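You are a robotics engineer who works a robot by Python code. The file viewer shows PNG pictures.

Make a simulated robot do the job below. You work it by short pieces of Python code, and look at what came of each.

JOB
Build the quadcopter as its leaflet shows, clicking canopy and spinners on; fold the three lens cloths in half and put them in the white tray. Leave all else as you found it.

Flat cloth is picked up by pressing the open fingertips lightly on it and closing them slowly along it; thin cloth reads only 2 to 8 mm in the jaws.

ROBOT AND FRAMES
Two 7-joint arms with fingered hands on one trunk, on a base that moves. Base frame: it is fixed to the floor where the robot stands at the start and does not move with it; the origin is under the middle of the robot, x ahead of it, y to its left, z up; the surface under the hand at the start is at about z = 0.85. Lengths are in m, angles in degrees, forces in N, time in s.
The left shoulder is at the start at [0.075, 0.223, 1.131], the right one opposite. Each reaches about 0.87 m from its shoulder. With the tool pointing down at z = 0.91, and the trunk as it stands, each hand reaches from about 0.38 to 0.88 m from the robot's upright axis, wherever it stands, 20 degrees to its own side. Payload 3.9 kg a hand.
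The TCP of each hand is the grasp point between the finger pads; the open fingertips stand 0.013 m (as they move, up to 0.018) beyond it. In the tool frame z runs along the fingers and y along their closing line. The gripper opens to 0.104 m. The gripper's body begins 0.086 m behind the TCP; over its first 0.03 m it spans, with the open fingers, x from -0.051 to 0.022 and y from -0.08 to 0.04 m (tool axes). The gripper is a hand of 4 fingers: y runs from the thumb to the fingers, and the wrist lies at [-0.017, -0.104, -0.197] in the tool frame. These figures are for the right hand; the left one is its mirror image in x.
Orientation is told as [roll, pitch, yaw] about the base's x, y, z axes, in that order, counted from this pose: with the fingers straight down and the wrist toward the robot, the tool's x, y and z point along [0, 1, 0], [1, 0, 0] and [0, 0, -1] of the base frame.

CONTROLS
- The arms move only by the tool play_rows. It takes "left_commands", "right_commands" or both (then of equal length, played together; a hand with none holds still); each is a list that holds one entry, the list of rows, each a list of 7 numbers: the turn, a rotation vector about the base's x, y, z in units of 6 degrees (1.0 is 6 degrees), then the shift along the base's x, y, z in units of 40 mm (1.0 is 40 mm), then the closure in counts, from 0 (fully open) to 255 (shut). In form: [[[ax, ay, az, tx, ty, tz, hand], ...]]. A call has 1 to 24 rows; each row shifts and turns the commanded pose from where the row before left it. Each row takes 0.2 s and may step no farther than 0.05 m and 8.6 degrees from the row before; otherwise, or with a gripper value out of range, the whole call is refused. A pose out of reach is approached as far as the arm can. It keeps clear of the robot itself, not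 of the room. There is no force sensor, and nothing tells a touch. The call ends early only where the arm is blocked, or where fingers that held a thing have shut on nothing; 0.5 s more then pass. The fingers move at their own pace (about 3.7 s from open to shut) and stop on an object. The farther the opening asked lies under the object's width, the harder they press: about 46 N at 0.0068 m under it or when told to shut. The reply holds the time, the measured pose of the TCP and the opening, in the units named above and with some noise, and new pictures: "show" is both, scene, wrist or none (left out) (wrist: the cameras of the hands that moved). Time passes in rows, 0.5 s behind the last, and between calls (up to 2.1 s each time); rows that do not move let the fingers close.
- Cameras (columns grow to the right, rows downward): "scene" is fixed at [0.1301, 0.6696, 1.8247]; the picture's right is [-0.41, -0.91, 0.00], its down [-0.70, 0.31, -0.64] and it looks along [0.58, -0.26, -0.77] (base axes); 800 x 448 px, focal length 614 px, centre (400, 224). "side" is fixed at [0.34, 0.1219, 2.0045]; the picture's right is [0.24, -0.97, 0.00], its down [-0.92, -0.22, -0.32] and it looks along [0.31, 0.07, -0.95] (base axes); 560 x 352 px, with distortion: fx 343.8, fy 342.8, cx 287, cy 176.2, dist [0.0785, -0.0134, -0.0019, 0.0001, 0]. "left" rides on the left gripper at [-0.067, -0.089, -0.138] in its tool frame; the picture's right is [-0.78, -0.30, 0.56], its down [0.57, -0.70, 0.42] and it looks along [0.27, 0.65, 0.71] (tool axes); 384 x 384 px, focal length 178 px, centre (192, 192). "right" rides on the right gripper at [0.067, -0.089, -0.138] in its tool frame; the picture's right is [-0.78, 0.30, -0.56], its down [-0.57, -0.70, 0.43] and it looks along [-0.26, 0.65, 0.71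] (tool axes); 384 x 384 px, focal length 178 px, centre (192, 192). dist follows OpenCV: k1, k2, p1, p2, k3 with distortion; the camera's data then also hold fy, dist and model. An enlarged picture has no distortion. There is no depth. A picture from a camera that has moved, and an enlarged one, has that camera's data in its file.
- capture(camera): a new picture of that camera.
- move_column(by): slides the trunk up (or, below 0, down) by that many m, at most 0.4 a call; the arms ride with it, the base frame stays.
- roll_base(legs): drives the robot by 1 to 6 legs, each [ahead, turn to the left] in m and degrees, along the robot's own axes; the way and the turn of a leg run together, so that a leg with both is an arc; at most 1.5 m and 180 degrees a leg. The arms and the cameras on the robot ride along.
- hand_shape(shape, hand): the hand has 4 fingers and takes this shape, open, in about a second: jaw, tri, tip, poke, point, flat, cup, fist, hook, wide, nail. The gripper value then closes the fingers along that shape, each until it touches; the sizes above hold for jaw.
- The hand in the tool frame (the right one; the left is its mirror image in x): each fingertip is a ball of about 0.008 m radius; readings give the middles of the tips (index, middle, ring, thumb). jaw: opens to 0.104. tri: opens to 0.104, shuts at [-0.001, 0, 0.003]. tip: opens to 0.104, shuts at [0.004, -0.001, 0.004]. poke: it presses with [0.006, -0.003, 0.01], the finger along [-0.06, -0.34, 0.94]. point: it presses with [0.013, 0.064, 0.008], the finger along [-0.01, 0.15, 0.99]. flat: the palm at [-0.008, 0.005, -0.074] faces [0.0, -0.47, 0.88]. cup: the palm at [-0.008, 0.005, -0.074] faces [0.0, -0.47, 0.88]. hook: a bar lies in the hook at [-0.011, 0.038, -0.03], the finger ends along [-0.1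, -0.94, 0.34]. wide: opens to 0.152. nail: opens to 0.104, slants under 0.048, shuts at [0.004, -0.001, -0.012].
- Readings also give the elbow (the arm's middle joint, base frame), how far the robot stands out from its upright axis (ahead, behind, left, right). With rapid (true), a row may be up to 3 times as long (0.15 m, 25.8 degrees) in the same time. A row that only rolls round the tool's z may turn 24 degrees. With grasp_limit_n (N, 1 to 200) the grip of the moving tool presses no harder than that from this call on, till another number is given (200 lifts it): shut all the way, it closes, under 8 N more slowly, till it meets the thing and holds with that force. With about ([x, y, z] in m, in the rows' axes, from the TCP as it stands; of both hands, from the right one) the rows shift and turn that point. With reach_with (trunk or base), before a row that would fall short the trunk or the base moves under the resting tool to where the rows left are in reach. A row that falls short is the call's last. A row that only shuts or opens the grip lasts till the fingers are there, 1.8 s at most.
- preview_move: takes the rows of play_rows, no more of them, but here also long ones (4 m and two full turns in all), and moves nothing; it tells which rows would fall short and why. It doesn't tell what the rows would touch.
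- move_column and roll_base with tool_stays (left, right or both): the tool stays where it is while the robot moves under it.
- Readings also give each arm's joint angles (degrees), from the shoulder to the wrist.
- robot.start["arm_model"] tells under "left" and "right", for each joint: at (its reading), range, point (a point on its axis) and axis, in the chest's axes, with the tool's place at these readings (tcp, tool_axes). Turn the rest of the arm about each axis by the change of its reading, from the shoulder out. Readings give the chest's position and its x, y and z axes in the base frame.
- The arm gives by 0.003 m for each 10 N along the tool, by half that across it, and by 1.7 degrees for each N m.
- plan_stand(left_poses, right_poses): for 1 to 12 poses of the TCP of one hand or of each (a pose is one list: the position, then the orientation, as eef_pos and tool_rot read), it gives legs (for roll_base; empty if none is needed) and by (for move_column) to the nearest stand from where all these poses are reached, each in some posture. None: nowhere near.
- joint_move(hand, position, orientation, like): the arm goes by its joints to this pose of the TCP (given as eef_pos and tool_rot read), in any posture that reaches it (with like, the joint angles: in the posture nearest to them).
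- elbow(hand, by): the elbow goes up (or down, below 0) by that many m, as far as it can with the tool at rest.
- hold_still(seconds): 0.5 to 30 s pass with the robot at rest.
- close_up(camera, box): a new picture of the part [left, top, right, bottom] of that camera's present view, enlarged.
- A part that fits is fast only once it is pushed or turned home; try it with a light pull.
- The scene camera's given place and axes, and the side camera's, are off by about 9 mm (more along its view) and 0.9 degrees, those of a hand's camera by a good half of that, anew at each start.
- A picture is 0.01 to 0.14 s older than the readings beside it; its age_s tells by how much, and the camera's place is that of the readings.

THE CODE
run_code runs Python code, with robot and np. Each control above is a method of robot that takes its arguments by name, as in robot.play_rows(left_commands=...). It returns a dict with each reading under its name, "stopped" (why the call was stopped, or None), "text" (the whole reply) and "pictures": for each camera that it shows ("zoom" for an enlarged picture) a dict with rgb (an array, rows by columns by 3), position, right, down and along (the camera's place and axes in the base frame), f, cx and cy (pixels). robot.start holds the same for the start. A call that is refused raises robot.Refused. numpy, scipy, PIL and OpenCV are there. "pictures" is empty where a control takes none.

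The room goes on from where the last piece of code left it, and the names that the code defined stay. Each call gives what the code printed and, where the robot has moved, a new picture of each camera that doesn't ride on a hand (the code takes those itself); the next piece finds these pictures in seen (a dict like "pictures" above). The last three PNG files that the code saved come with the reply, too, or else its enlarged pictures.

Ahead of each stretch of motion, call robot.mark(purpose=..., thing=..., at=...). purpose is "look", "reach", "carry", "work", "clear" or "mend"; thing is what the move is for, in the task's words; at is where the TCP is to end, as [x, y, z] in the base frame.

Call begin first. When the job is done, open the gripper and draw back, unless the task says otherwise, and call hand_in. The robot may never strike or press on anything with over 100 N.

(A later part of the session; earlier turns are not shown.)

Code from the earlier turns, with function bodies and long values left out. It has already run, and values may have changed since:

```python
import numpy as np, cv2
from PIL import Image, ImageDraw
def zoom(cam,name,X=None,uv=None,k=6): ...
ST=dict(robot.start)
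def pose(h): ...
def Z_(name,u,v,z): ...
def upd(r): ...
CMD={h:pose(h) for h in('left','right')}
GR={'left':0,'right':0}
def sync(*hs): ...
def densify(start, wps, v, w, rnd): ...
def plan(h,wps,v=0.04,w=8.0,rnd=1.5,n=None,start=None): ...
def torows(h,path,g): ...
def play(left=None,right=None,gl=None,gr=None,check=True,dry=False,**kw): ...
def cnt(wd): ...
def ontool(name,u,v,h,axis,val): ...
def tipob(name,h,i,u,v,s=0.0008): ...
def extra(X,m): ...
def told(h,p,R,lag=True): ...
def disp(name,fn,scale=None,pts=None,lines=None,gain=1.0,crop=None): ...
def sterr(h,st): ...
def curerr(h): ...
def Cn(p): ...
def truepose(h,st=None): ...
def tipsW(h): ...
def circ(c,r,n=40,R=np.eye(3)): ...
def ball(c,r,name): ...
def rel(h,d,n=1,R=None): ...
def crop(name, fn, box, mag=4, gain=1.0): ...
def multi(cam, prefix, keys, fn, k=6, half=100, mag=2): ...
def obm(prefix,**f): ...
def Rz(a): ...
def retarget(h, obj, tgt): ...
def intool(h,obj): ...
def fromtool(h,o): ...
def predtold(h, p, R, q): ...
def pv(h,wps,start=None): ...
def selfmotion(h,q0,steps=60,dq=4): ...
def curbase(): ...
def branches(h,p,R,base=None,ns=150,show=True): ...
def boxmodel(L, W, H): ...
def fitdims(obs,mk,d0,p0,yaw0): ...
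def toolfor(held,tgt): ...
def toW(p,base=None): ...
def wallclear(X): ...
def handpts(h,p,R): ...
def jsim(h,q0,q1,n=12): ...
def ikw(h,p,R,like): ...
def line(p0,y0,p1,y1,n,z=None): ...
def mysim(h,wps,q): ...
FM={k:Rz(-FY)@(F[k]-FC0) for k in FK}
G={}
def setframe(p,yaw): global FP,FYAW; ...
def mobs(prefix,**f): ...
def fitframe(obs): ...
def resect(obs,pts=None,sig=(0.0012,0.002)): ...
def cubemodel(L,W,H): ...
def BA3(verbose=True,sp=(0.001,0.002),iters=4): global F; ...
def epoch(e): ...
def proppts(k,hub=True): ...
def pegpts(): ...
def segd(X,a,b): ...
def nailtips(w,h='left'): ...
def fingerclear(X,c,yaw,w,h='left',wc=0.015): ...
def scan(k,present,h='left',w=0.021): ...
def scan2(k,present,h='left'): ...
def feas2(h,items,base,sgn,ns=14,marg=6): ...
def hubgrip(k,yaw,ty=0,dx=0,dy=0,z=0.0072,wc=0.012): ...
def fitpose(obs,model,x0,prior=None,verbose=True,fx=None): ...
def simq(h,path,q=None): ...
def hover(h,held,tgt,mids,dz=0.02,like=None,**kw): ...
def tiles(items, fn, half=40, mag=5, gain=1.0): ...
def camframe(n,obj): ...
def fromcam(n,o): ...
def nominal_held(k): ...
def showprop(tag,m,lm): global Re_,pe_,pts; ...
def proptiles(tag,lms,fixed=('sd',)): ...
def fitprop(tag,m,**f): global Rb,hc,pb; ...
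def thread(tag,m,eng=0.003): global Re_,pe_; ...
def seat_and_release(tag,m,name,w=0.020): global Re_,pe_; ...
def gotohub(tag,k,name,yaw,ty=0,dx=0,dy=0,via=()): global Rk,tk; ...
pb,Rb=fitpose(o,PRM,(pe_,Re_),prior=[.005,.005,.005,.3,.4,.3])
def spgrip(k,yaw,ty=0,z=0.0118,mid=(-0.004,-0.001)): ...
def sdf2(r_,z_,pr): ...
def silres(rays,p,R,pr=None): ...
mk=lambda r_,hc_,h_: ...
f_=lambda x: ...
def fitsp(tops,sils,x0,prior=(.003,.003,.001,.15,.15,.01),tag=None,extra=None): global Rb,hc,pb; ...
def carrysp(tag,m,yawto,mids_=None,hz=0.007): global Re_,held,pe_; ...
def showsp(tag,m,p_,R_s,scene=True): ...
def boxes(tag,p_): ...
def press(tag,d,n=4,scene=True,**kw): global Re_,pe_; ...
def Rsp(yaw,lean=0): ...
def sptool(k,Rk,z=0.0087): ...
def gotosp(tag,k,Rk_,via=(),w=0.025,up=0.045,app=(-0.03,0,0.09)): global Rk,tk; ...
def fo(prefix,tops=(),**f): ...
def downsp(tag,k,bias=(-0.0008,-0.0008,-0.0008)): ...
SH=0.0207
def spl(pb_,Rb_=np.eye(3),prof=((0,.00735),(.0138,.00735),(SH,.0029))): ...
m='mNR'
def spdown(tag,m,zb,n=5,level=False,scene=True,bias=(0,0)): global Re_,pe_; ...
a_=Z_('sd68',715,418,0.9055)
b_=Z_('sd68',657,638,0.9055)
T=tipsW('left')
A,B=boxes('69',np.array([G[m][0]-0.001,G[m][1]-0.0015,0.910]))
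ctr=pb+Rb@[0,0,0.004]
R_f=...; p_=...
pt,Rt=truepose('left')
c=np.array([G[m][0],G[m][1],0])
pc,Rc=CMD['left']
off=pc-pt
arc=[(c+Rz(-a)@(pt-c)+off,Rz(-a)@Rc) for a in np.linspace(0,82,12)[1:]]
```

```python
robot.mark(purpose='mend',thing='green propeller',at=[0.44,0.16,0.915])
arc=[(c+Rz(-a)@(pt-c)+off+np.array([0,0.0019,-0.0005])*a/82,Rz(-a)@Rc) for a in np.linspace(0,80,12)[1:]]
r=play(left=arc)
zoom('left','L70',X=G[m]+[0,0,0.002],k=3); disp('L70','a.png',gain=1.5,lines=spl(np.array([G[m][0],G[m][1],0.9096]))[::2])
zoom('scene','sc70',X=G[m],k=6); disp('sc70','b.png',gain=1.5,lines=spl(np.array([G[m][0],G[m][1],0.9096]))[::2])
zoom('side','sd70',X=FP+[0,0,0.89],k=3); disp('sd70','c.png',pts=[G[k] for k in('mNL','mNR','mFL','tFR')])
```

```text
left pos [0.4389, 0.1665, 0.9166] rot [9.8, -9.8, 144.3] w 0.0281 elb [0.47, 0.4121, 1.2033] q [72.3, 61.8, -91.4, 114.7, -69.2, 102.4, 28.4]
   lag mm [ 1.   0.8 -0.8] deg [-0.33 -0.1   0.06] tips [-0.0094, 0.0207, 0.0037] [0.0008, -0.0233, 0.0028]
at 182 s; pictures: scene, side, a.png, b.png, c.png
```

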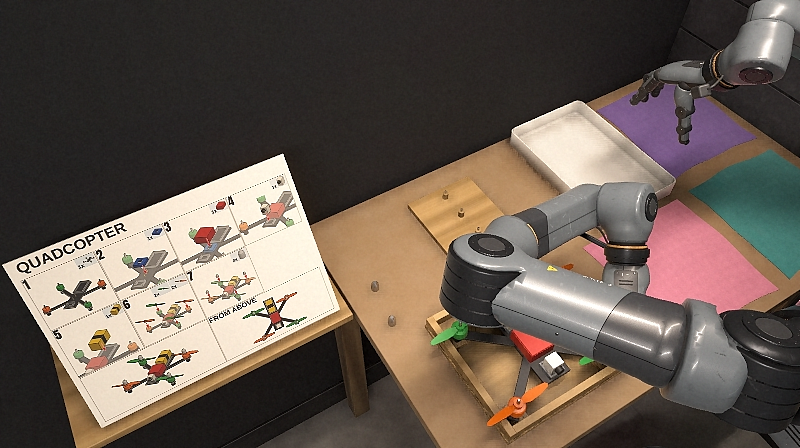

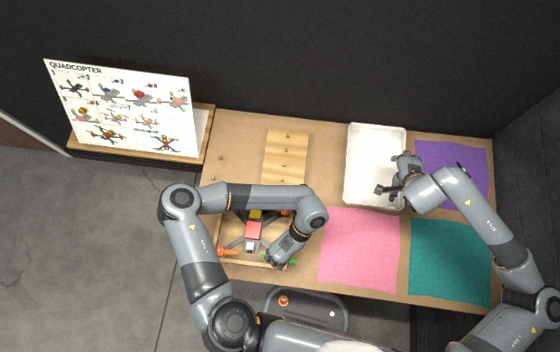

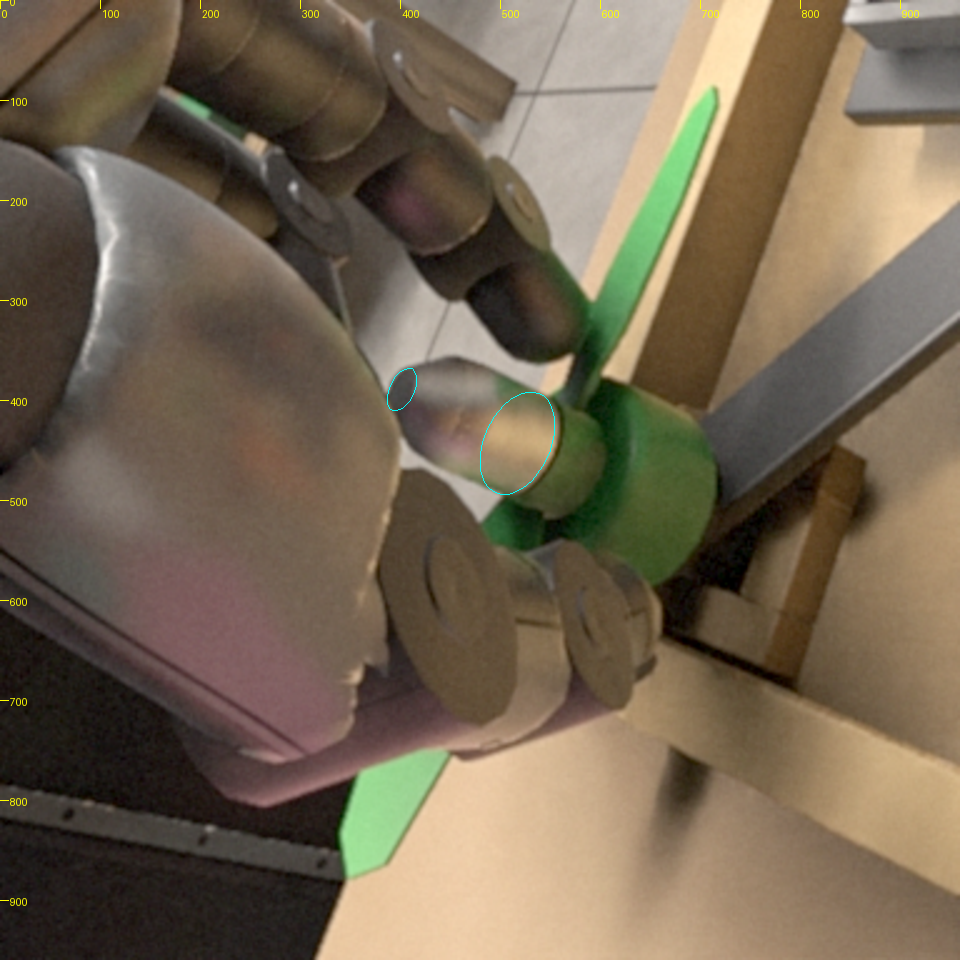

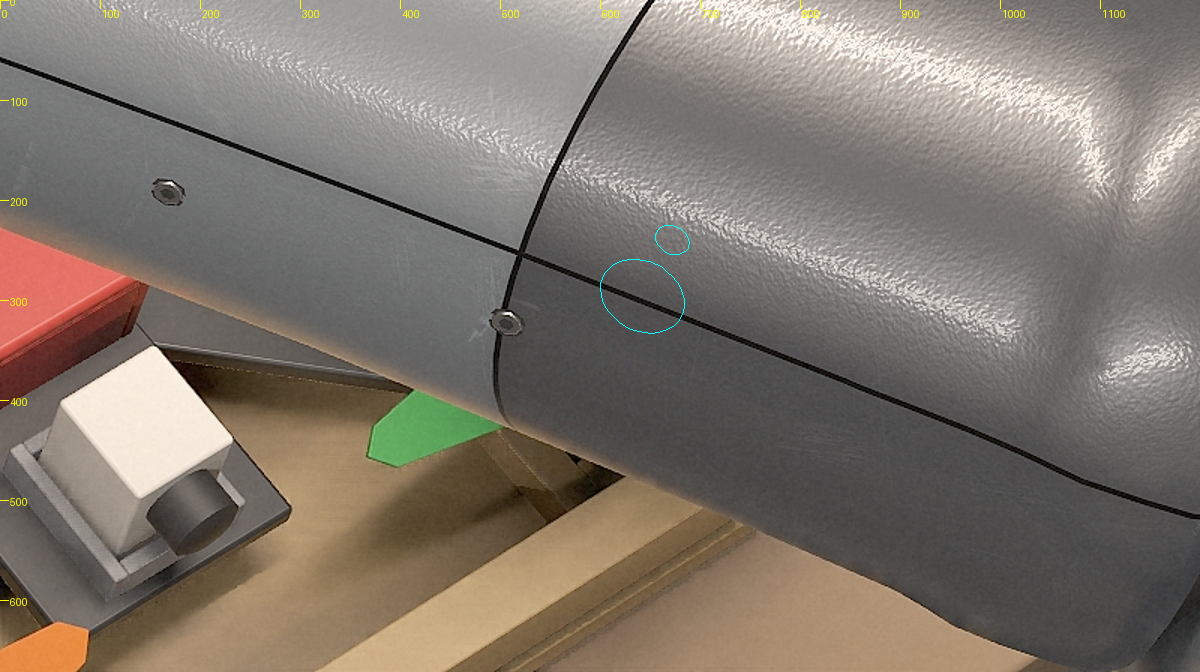

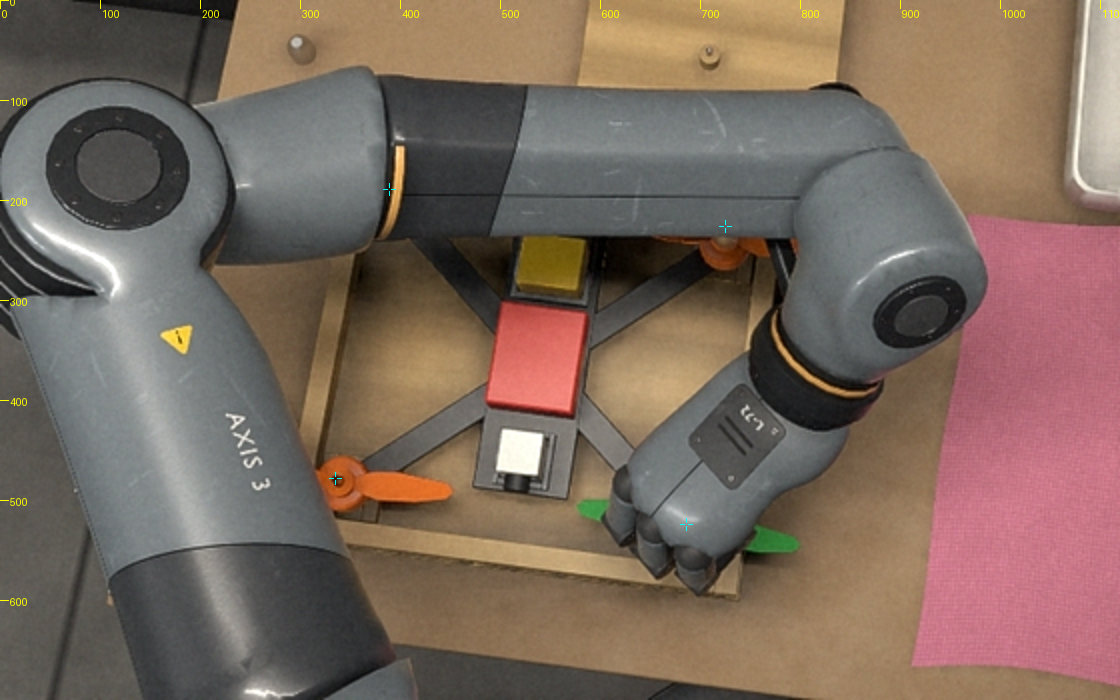

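```python
MIDC=np.array([-0.0028,-0.0004,0.0035])
def overtop(m,yaw,up=0.028,gap=0.004,n2=None):
    Rk=Rsp(yaw,0); tk=np.array([G[m][0],G[m][1],0.9303+0.0075+gap])-Rk@MIDC
    p0,Rr=CMD['left']; q=simq('left',plan('left',[(p0+[0,0,up],Rr),(tk,Rk)])); p,R=predtold('left',tk,Rk,q); p=p+[0,-0.0008,0.001]
    a=plan('left',[(p0+[0,0,up],Rr)],n=2); b=plan('left',[(p,R)],v=0.02,w=7.5,start=a[-1]); b=b+[b[-1]]*max(0,4-len(b))
    r=play(left=a+b,gl=[GR['left']]*2+[255]*len(b),grasp_limit_n=40)
def showtop(tag,m,zb=0.9096,k=6,scene=False):
    T=tipsW('left'); c=np.array([G[m][0],G[m][1],zb])
    pt,Rt=truepose('left'); print('tips rel top mm',((T[[0,3]]-c-[0,0,SH])*1000).round(1),'mid',((pt+Rt@MIDC-c-[0,0,SH])*1000).round(1))
    zoom('left','L'+tag,X=c+[0,0,0.016],k=k); disp('L'+tag,'a.png',gain=1.6,lines=spl(c)[::2]+[ball(T[0],0.007,'L'+tag)])
    if scene: zoom('scene','sc'+tag,X=c,k=6); disp('sc'+tag,'b.png',gain=1.6,lines=spl(c)[::2])
robot.mark(purpose='reach',thing='spinner',at=[0.437,0.164,0.945])
overtop(m,175)
showtop('71',m)
```

```text
left pos [0.4325, 0.1643, 0.9492] rot [-0.9, -4.8, 175.5] w 0.0 elb [0.437, 0.4429, 1.2331] q [74.4, 72.3, -89.8, 122.1, -61.9, 91.7, 55.4]
   lag mm [ 1.1  1.  -0.8] deg [-0.26  0.03  0.03] tips [-0.008, 0.0012, 0.0031] [0.0031, -0.0045, 0.0017]
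tips rel top mm [[-0.7  5.4 11.8]
 [ 4.  -6.2 12.7]] mid [ 0.4  0.1 11.3]
at 184 s; pictures: scene, side, a.png
```

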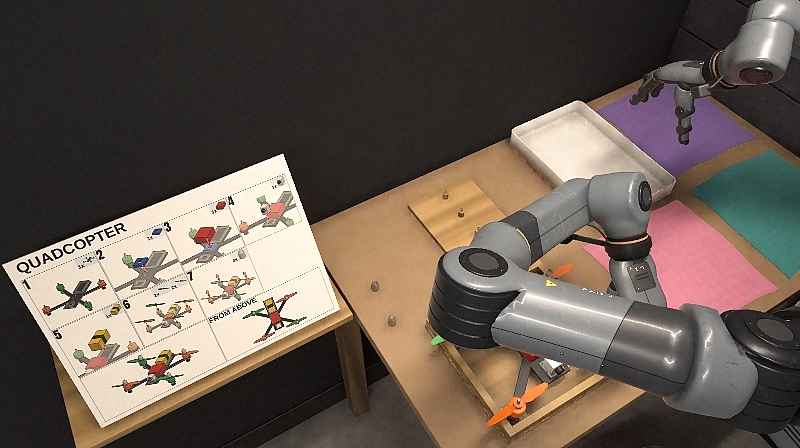

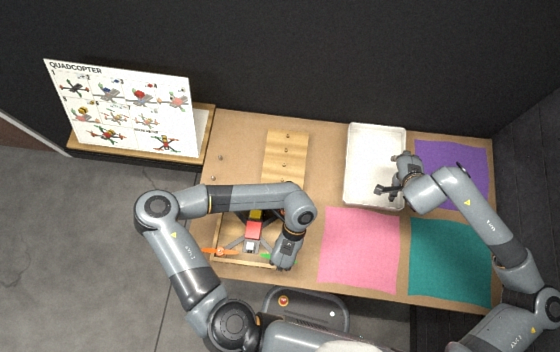

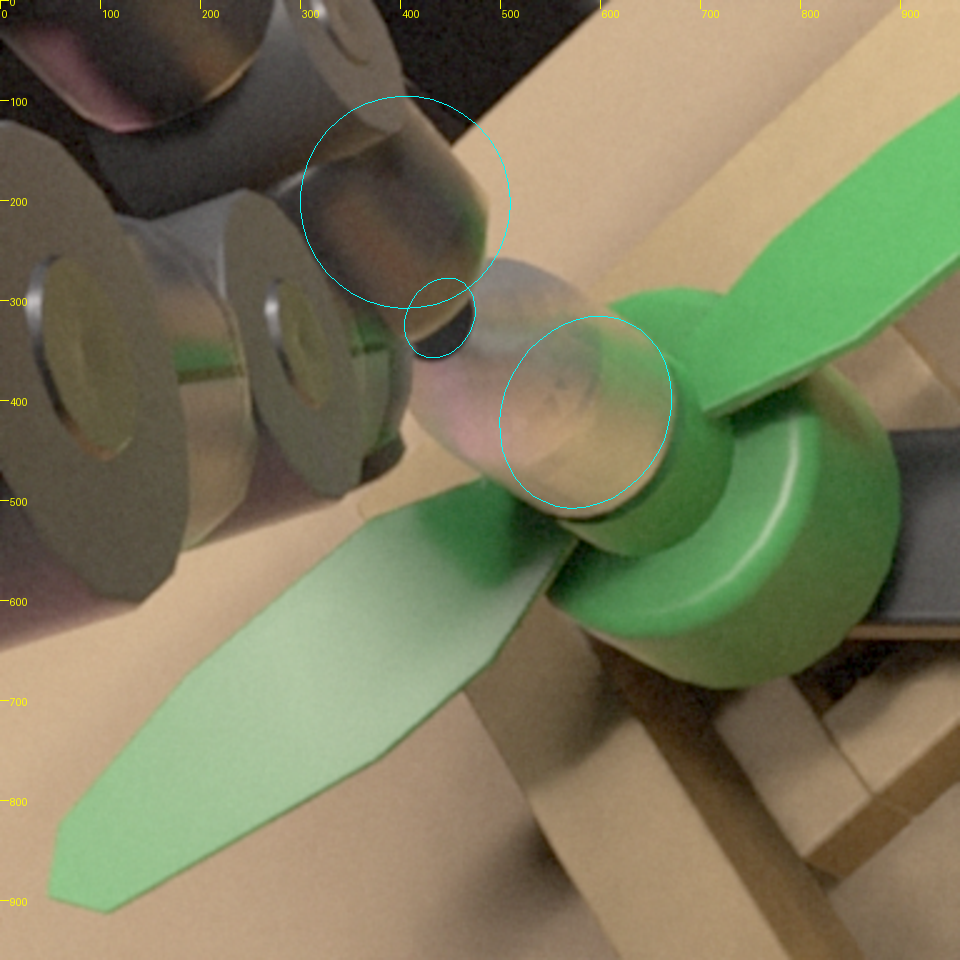

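```python
robot.mark(purpose='work',thing='spinner',at=[0.437,0.164,0.935])
r=play(left=rel('left',[-0.0005,-0.0002,0],1)*2,gl=252)
showtop('72',m)
```

```text
left pos [0.4316, 0.1645, 0.9491] rot [-0.9, -4.8, 175.4] w 0.0 elb [0.436, 0.4437, 1.233] q [74.4, 72.4, -89.8, 122.3, -61.9, 91.7, 55.3]
   lag mm [ 0.7  1.4 -0.9] deg [-0.26  0.03 -0.07] tips [-0.0073, 0.0017, 0.0035] [0.0017, -0.0075, 0.0017]
tips rel top mm [[-2.2  5.  11.4]
 [ 6.2 -4.8 12.4]] mid [-0.5  0.3 11.2]
at 184 s; pictures: scene, side, a.png
```

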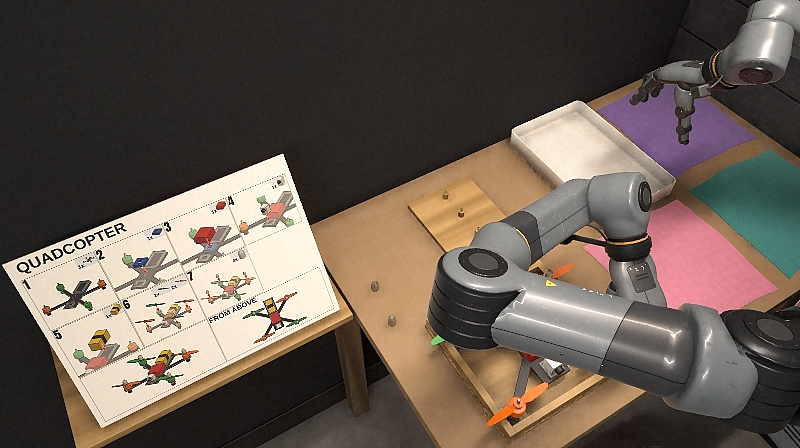

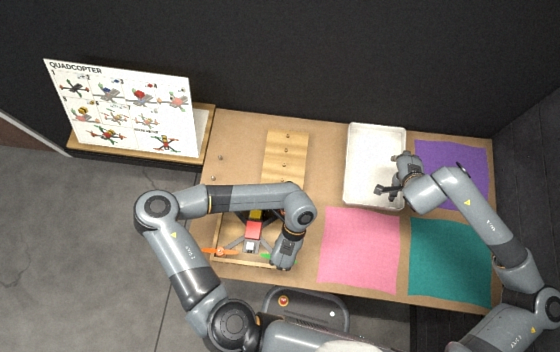

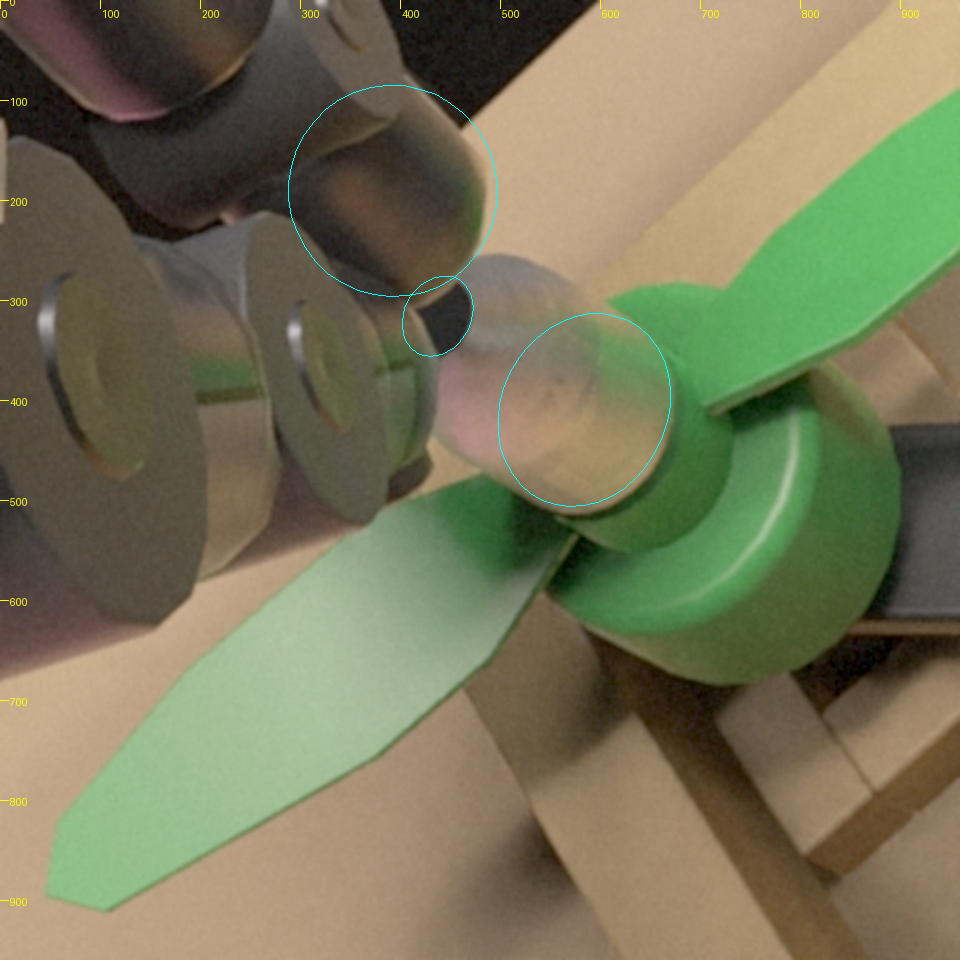

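```python
p0,Rr=CMD['left']; P0=pose('left')[0].copy(); C0=p0.copy()
r=play(left=[(p0+[-0.0022,0.0,-0.002],Rr),(p0+[-0.0024,0.0,-0.005],Rr),(p0+[-0.0024,0,-0.0075],Rr),(p0+[-0.0024,0,-0.010],Rr)])
showtop('73',m)
```

```text
left pos [0.4288, 0.1643, 0.9392] rot [-0.9, -4.9, 175.4] w 0.0035 elb [0.4371, 0.443, 1.2282] q [73.4, 71.9, -90.5, 122.2, -63.2, 90.7, 55.3]
   lag mm [ 0.3  1.2 -0.8] deg [-0.25  0.13 -0.07] tips [-0.0067, -0.0144, -0.0038] [0.0043, 0.0108, -0.0055]
tips rel top mm [[ 11.4   2.6   7.6]
 [-14.5  -6.1  10.8]] mid [-3.3  0.1  1.2]
at 186 s; pictures: scene, side, a.png
```

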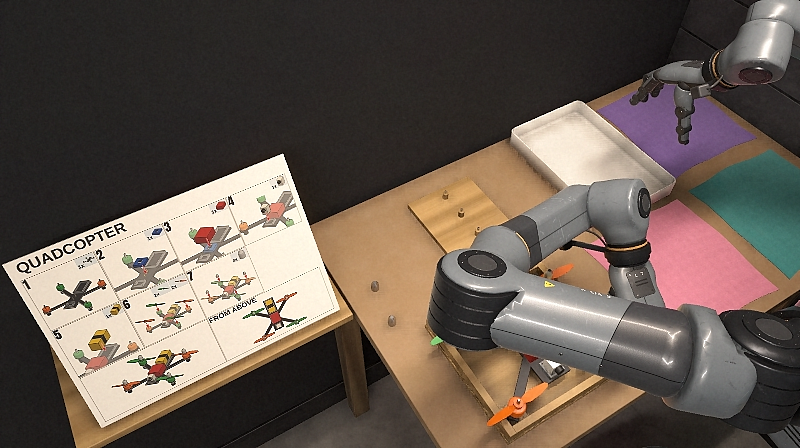

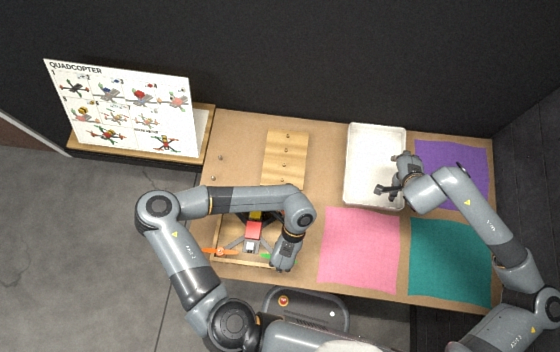

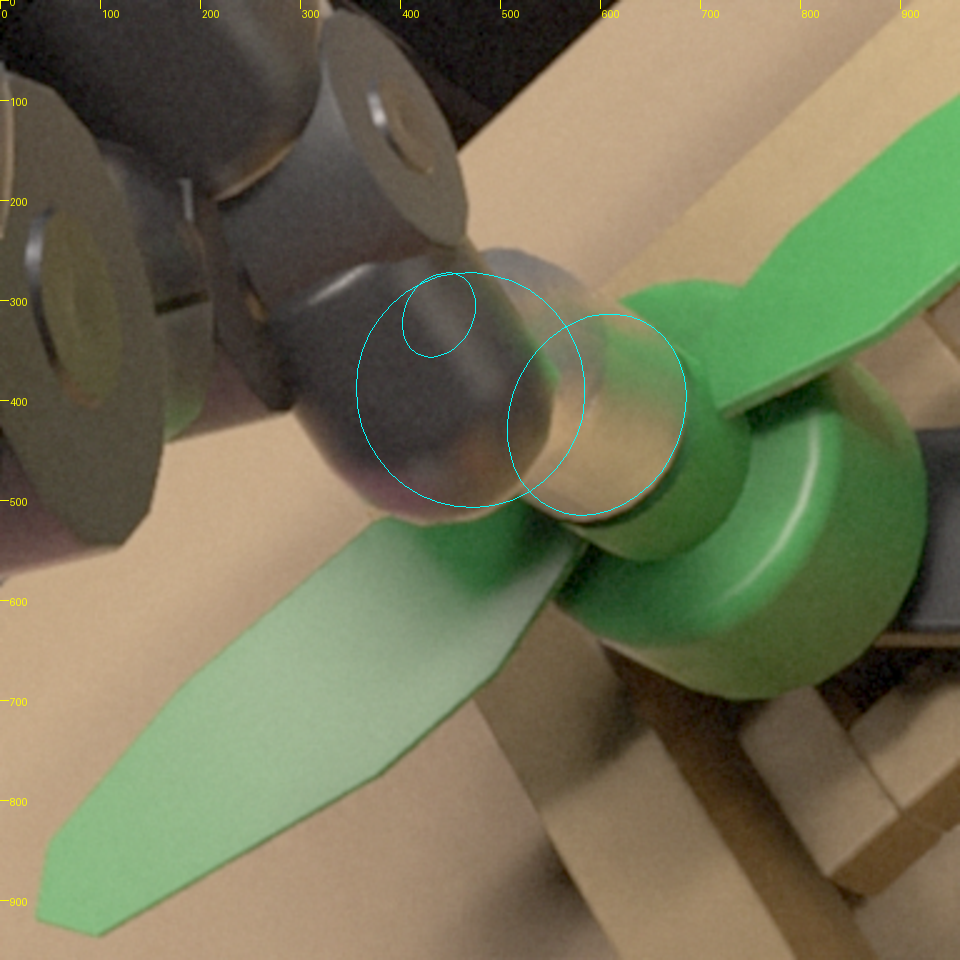

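```python
MID=np.array([-0.0042,-0.0008,0.0034])
robot.mark(purpose='mend',thing='spinner',at=[0.437,0.164,0.93])
pt,Rt=truepose('left'); tk=np.array([G[m][0],G[m][1],0.9096+0.0165])-Rt@MID; d=tk-pt; print(d)
p0,Rr=CMD['left']
path=[(p0+[0.0005,0,0.010],Rr),(p0+[0.001,0,0.011],Rr),(p0+[0.001,0,0.011],Rr)]
r=play(left=path,gl=[252,252,cnt(0.022)])
print(ST['left_fingertips'])
```

```text
[ 0.0028 -0.0015 -0.0055]
left pos [0.4301, 0.164, 0.9505] rot [-0.9, -4.9, 175.3] w 0.0211 elb [0.4361, 0.4438, 1.232] q [74.3, 72.5, -89.5, 122.6, -61.9, 91.8, 55.6]
   lag mm [ 0.6  0.9 -0.5] deg [-0.25  0.13 -0.17] tips [-0.0081, 0.0172, 0.0053] [0.0004, -0.0197, 0.0028]
[[-0.0081, 0.0172, 0.0053], [0.0112, -0.0034, -0.046], [0.0295, -0.007, -0.0541], [0.0004, -0.0197, 0.0028]]
at 189 s; pictures: scene, side
```

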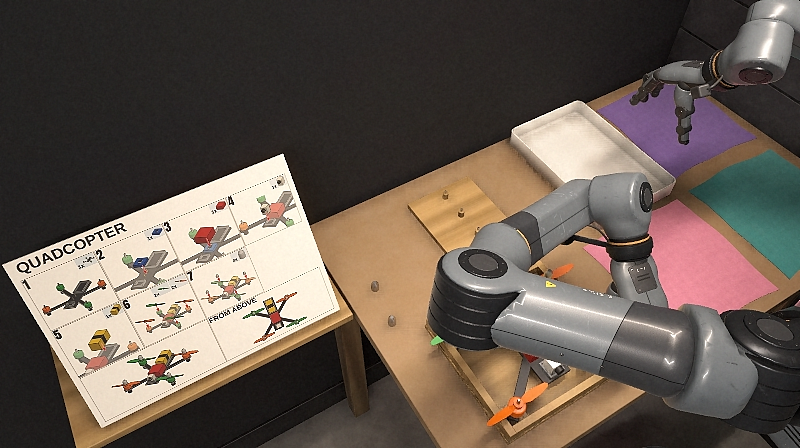

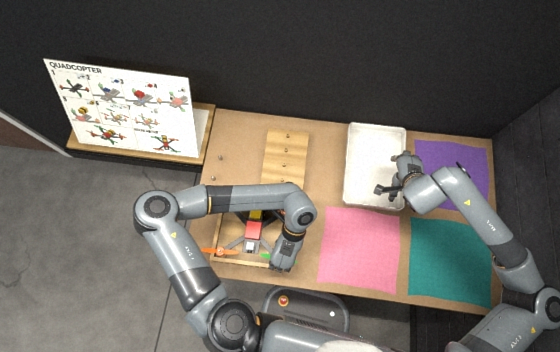

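```python
pt,Rt=truepose('left'); tk=np.array([G[m][0],G[m][1],0.9096+0.0158])-Rt@MID; d=tk-pt; print(d)
r=play(left=rel('left',d,3))
pt,Rt=truepose('left'); print('axis in tool',Rt.T@(np.array([G[m][0],G[m][1],0.9096+0.0158])-pt))
T=tipsW('left'); c=np.array([G[m][0],G[m][1],0.9096])
zoom('left','L74',X=c+[0,0,0.012],k=6); disp('L74','a.png',gain=1.6,lines=spl(c)[::2]+[ball(T[0],0.007,'L74'),ball(T[3],0.008,'L74')]); print((T[[0,3]]-c)*1000)
```

```text
[ 0.0015 -0.0011 -0.0176]
left pos [0.4316, 0.1628, 0.9322] rot [-0.9, -4.9, 175.4] w 0.0211 elb [0.4401, 0.4411, 1.223] q [72.8, 70.8, -90.6, 121.0, -63.8, 90.4, 55.1]
   lag mm [ 0.6  0.9 -1.3] deg [-0.25  0.13 -0.07] tips [-0.0081, 0.0172, 0.0053] [0.0004, -0.0197, 0.0028]
axis in tool [-0.0043 -0.0008  0.0026]
[[-17.6982   5.4667  14.2936]
 [ 18.3711  -6.3279  14.2698]]
at 190 s; pictures: scene, side, a.png
```

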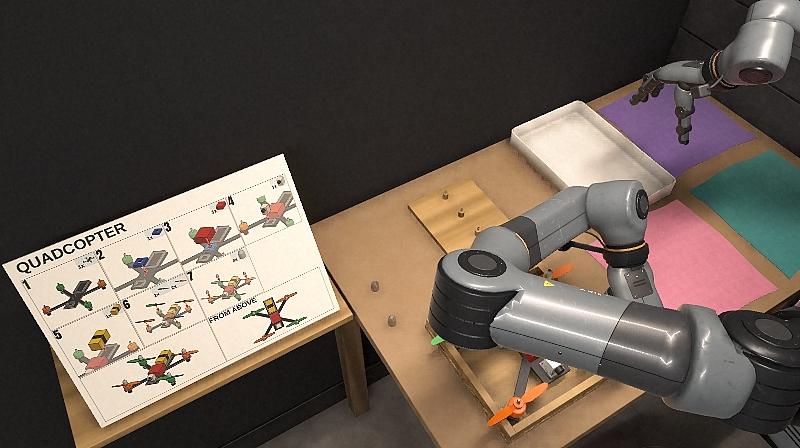

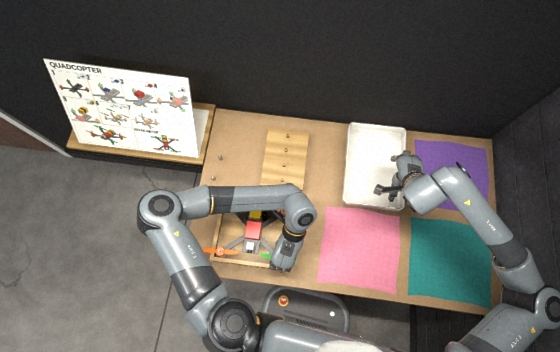

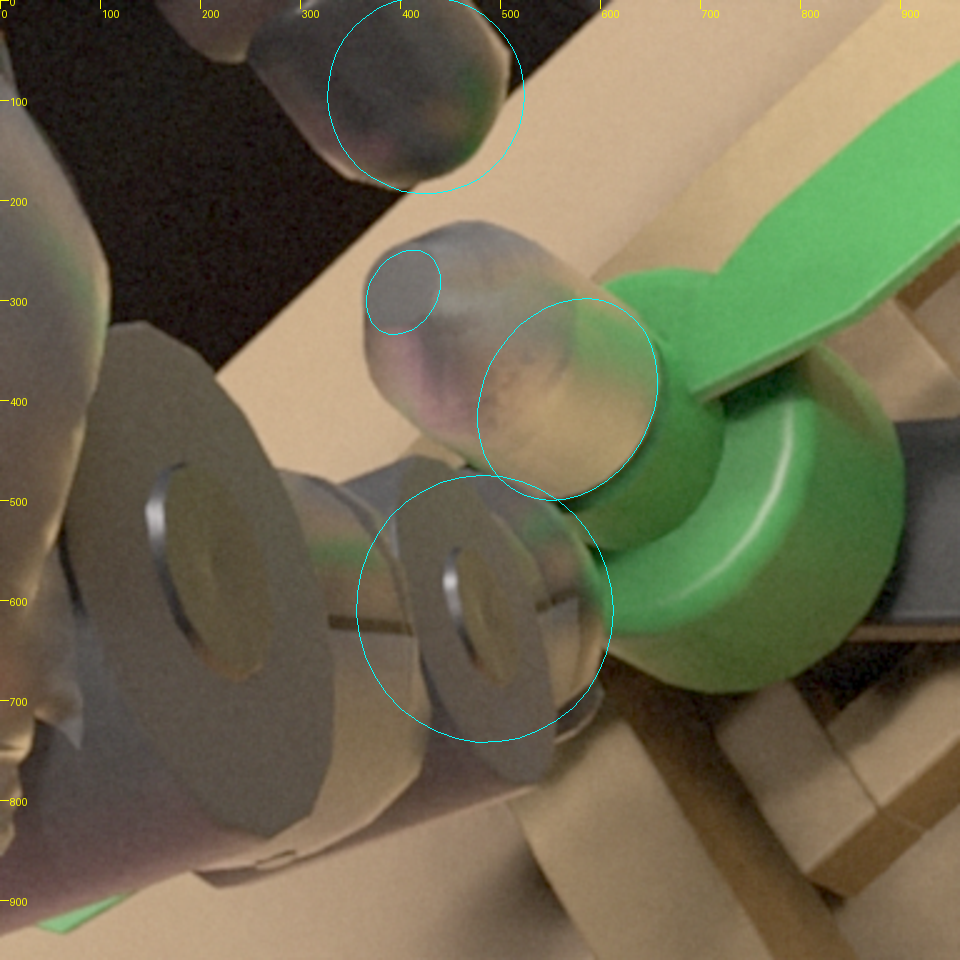

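```python
robot.mark(purpose='work',thing='spinner',at=[0.437,0.164,0.926])
r=play(left=rel('left',[0,0,0.0005],1)*2,gl=[255,255],grasp_limit_n=17)
P0=pose('left')[0].copy(); C0=CMD['left'][0].copy()
def press(tag,d,n=4,scene=False,**kw):
    r=play(left=rel('left',d,n),**kw)
    print('moved',((pose('left')[0]-P0)*1000).round(1),'cmd',((CMD['left'][0]-C0)*1000).round(1))
    c=np.array([G[m][0],G[m][1],0.9085]); print('tips',((tipsW('left')[[0,3]]-c)*1000).round(1))
    showsp(tag,m,c,np.eye(3),scene)
press('75',[0,0,-0.007],4)
```

```text
left pos [0.4292, 0.1622, 0.9355] rot [-0.9, -5.0, 175.4] w 0.0035 elb [0.4402, 0.4412, 1.224] q [72.9, 70.9, -90.4, 121.3, -63.4, 90.6, 55.2]
   lag mm [-1.8  0.3  1.5] deg [-0.24  0.23 -0.07] tips [-0.0072, 0.0028, 0.0026] [0.003, -0.0023, -0.0017]
left pos [0.4276, 0.162, 0.9292] rot [-1.0, -5.1, 175.4] w 0.0016 elb [0.441, 0.4399, 1.221] q [72.3, 70.4, -90.8, 120.9, -64.1, 90.1, 55.2]
   lag mm [-3.4  0.1  2.2] deg [-0.13  0.32 -0.07] tips [-0.0066, 0.0043, 0.0032] [0.0033, 0.0016, -0.0011]
moved [-1.6 -0.2 -6.3] cmd [ 0.  0. -7.]
tips [[-8.9  2.  13.6]
 [-6.8 -8.2 17.6]]
at 193 s; pictures: scene, side, a.png
```

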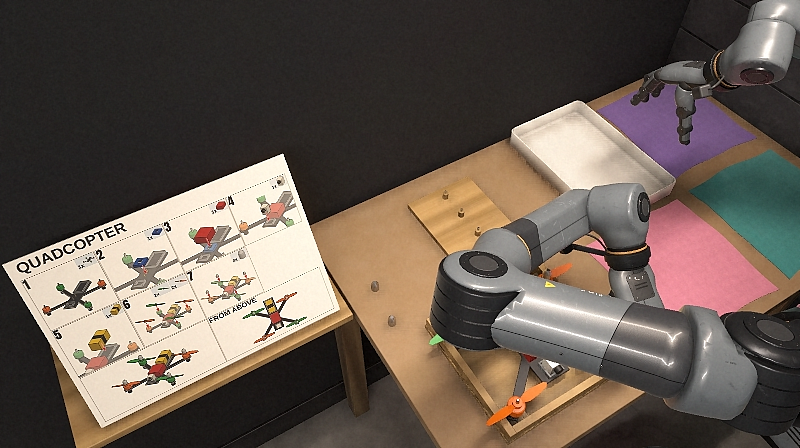

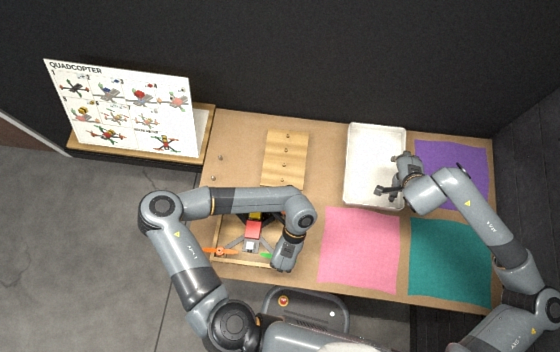

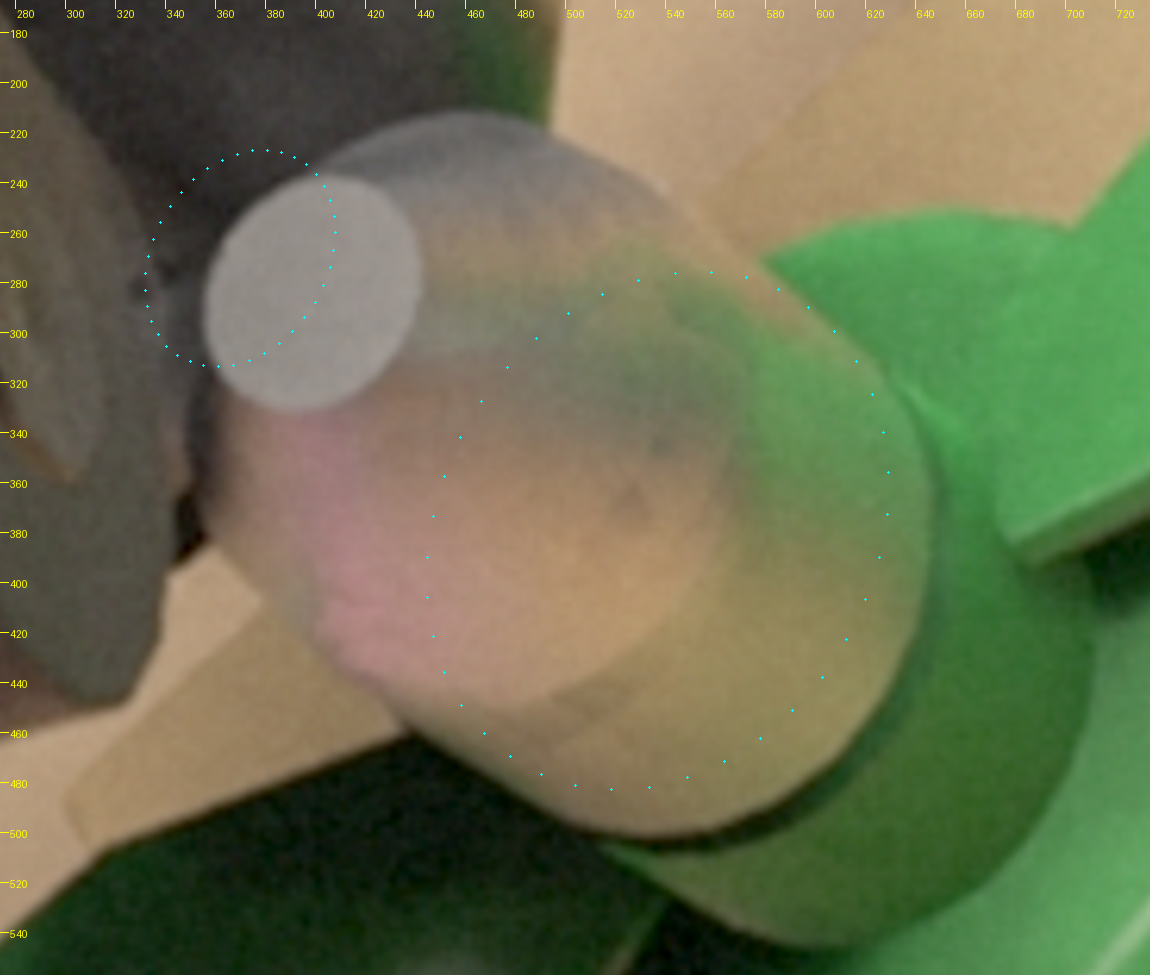

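```python
robot.mark(purpose='mend',thing='spinner',at=[0.43,0.164,0.96])
p0,Rr=CMD['left']
r=play(left=[(p0+[-0.004,-0.0005,0.006],Rr),(p0+[-0.004,-0.0005,0.018],Rr),(p0+[-0.001,0,0.033],Rr)])
r=upd(robot.hand_shape(shape='poke',hand='left')); GR['left']=0
print(ST['left_fingertips'],ST['left_eef_pos'])
T=tipsW('left'); c=np.array([G[m][0],G[m][1],0.9096]); print((T-c)*1000)
zoom('left','L76',X=c+[0,0,0.025],k=4); disp('L76','a.png',gain=1.6,lines=spl(c)[::2]+[ball(T[0],0.007,'L76'),ball(T[3],0.008,'L76')])
multi('side','sd76',['mNL3'],'c.png',half=60,mag=3)
```

```text
left pos [0.4312, 0.1631, 0.959] rot [-0.8, -4.8, 175.3] w 0.0 elb [0.4351, 0.445, 1.235] q [74.5, 72.8, -88.4, 122.9, -61.0, 92.7, 56.1]
   lag mm [ 1.2  1.2 -1. ] deg [-0.36  0.03 -0.16] tips [-0.0073, 0.0022, 0.0018] [0.0034, 0.0, 0.0002]
[[-0.0066, -0.0032, 0.0018], [0.0113, -0.003, -0.0426], [0.0302, -0.007, -0.0475], [-0.0176, 0.0017, -0.0342]] [0.4309, 0.1627, 0.959]
[[  1.983    1.9168  43.4005]
 [  2.9013 -16.8077  87.45  ]
 [  5.4663 -36.0872  91.8023]
 [  0.331   12.5645  79.7998]]
at 195 s; pictures: scene, side, a.png, c.png
```

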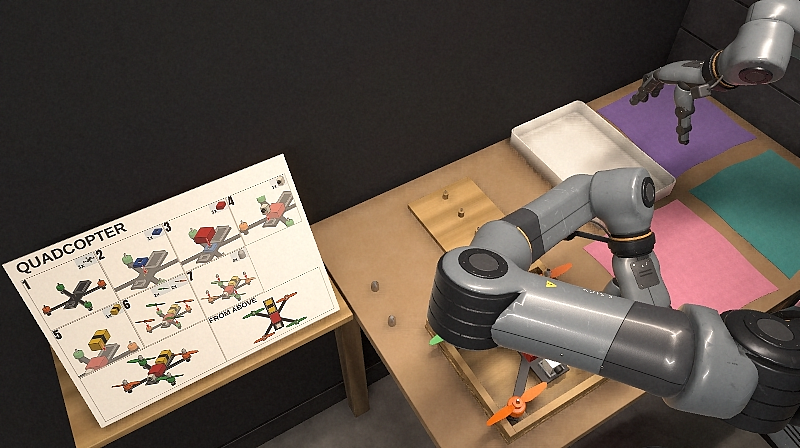

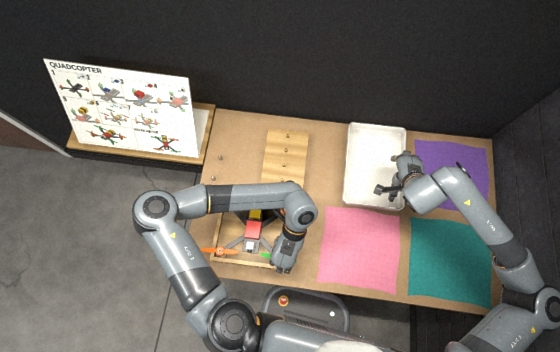

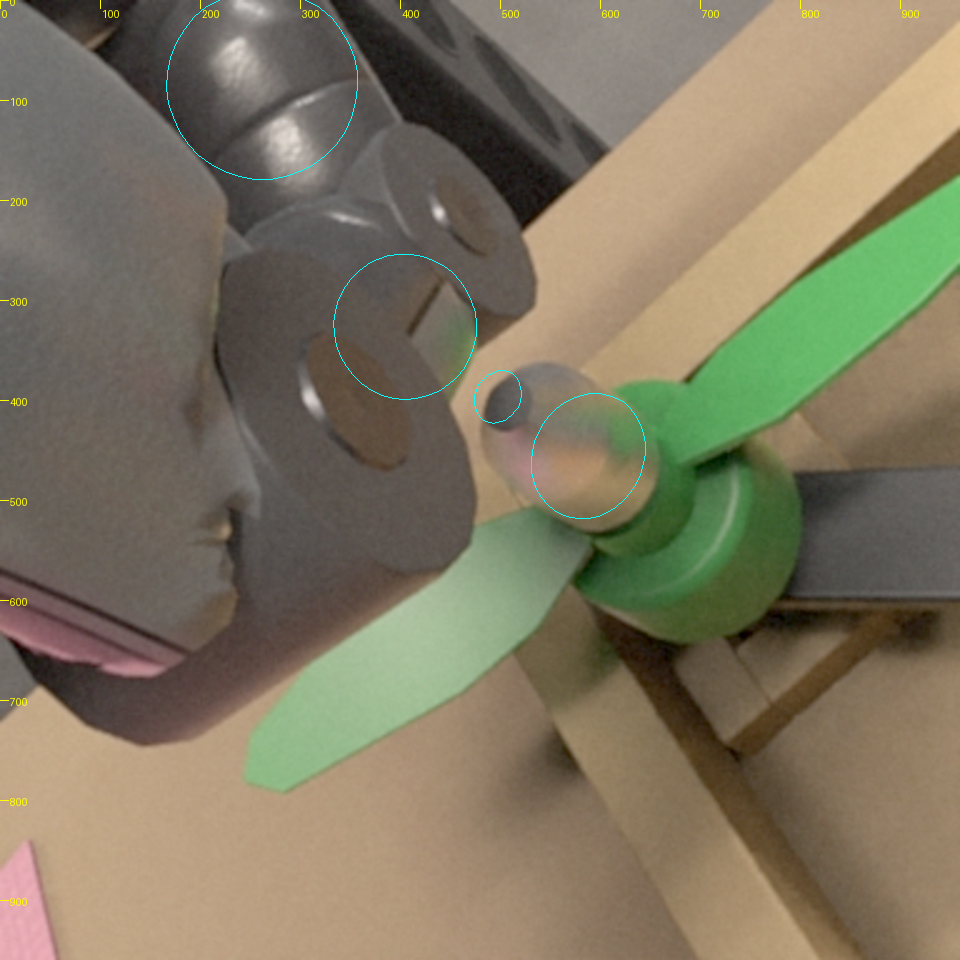

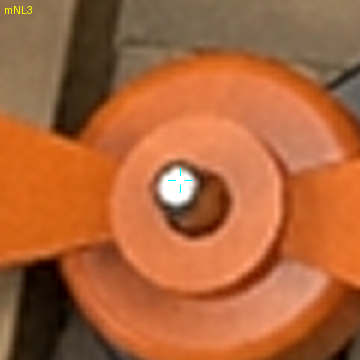

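```python
top=Z_('L76',509,404,0.9303); print(top,G[m])
PK=np.array([-0.0062,-0.003,0.0027])
pt,Rt=truepose('left'); d=top+[0,0,0.0072]-(pt+Rt@PK); print(d)
robot.mark(purpose='work',thing='spinner',at=[float(top[0]),float(top[1]),0.938])
p0,Rr=CMD['left']; P0=pose('left')[0].copy(); C0=p0.copy()
path=[(p0+[d[0],d[1],d[2]*0.45],Rr),(p0+[d[0],d[1],d[2]*0.85],Rr),(p0+d+[0,0,-0.001],Rr),(p0+d+[0,0,-0.004],Rr)]
r=play(left=path,grasp_limit_n=60)
def pk(tag,top):
    pt,Rt=truepose('left'); print('finger-top mm',((tipsW('left')[0]-top)*1000).round(1),'nominal',((pt+Rt@PK-top)*1000).round(1))
    c=np.array([top[0],top[1],0.9085]); zoom('left','L'+tag,X=c+[0,0,0.005],k=6); disp('L'+tag,'a.png',gain=1.6,lines=spl(c)[::2])
pk('77',top)
```

```text
[0.4385 0.1647 0.9303] [0.437  0.1639 0.9173]
[-0.0001 -0.0008 -0.0146]
left pos [0.43, 0.162, 0.9441] rot [-1.1, -4.9, 175.4] w 0.0 elb [0.4391, 0.4418, 1.227] q [73.2, 71.4, -89.3, 121.8, -62.7, 91.6, 55.9]
   lag mm [0.2 0.8 2.7] deg [-0.05  0.11 -0.08] tips [-0.0066, -0.0032, 0.0018] [-0.0079, -0.0054, -0.0393]
finger-top mm [-0.5  0.5  7.7] nominal [-0.8  0.1  6.8]
at 197 s; pictures: scene, side, a.png
```

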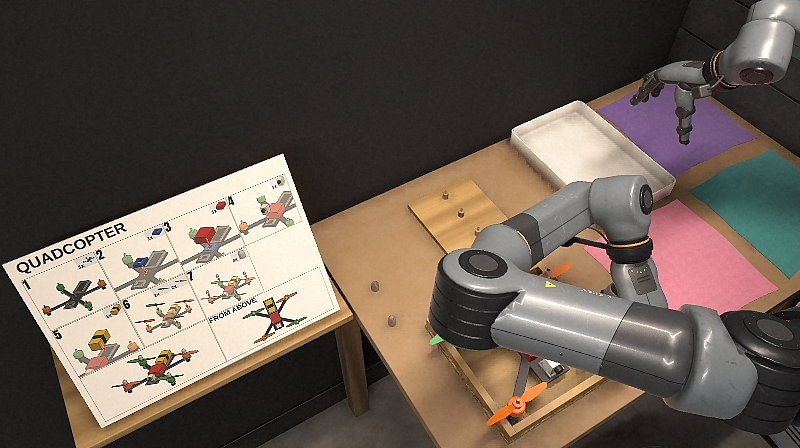

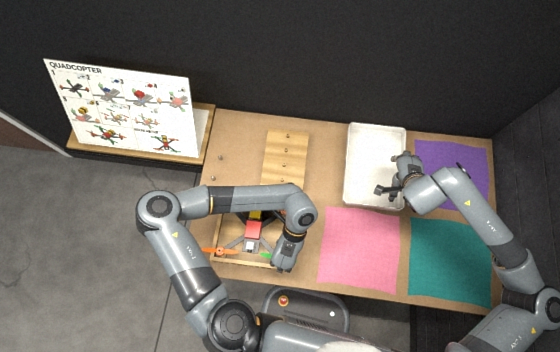

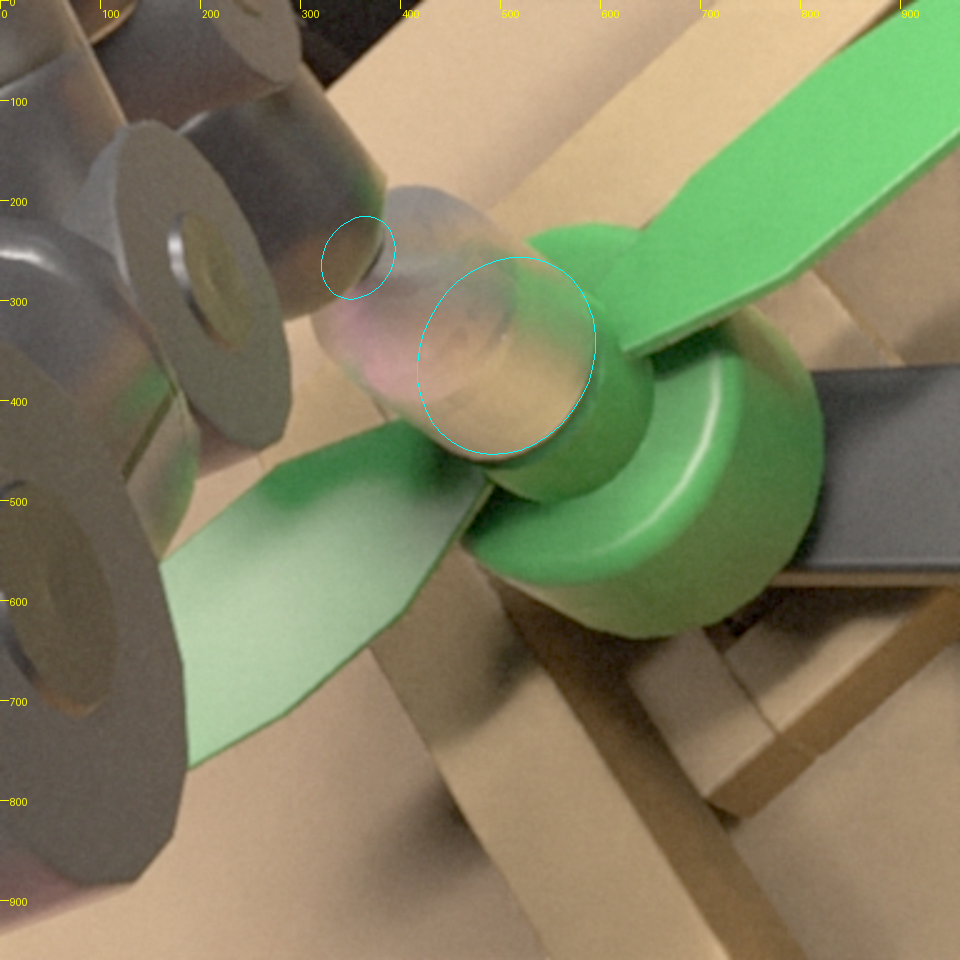

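```python
r=play(left=rel('left',[0.0020,0.0004,-0.0088],4))
pk('78',top)
a=crop('L77',None,(420,280,700,520),mag=2,gain=1.5); b=crop('L78',None,(420,280,700,520),mag=2,gain=1.5); o_=Image.new('RGB',(1120,480)); o_.paste(a,(0,0)); o_.paste(b,(560,0)); o_.save('b.png')
```

```text
left pos [0.4295, 0.1621, 0.9427] rot [-1.3, -4.9, 175.4] w 0.0 elb [0.4392, 0.4422, 1.2259] q [73.0, 71.1, -89.4, 121.5, -63.0, 91.7, 55.9]
   lag mm [-2.3  0.5 10.1] deg [ 0.15  0.09 -0.1 ] tips [-0.0057, -0.0056, 0.0006] [-0.0054, -0.0042, -0.0395]
finger-top mm [ 1.4 -0.6  7.4] nominal [-1.3  0.2  5.5]
at 198 s; pictures: scene, side, a.png, b.png
```

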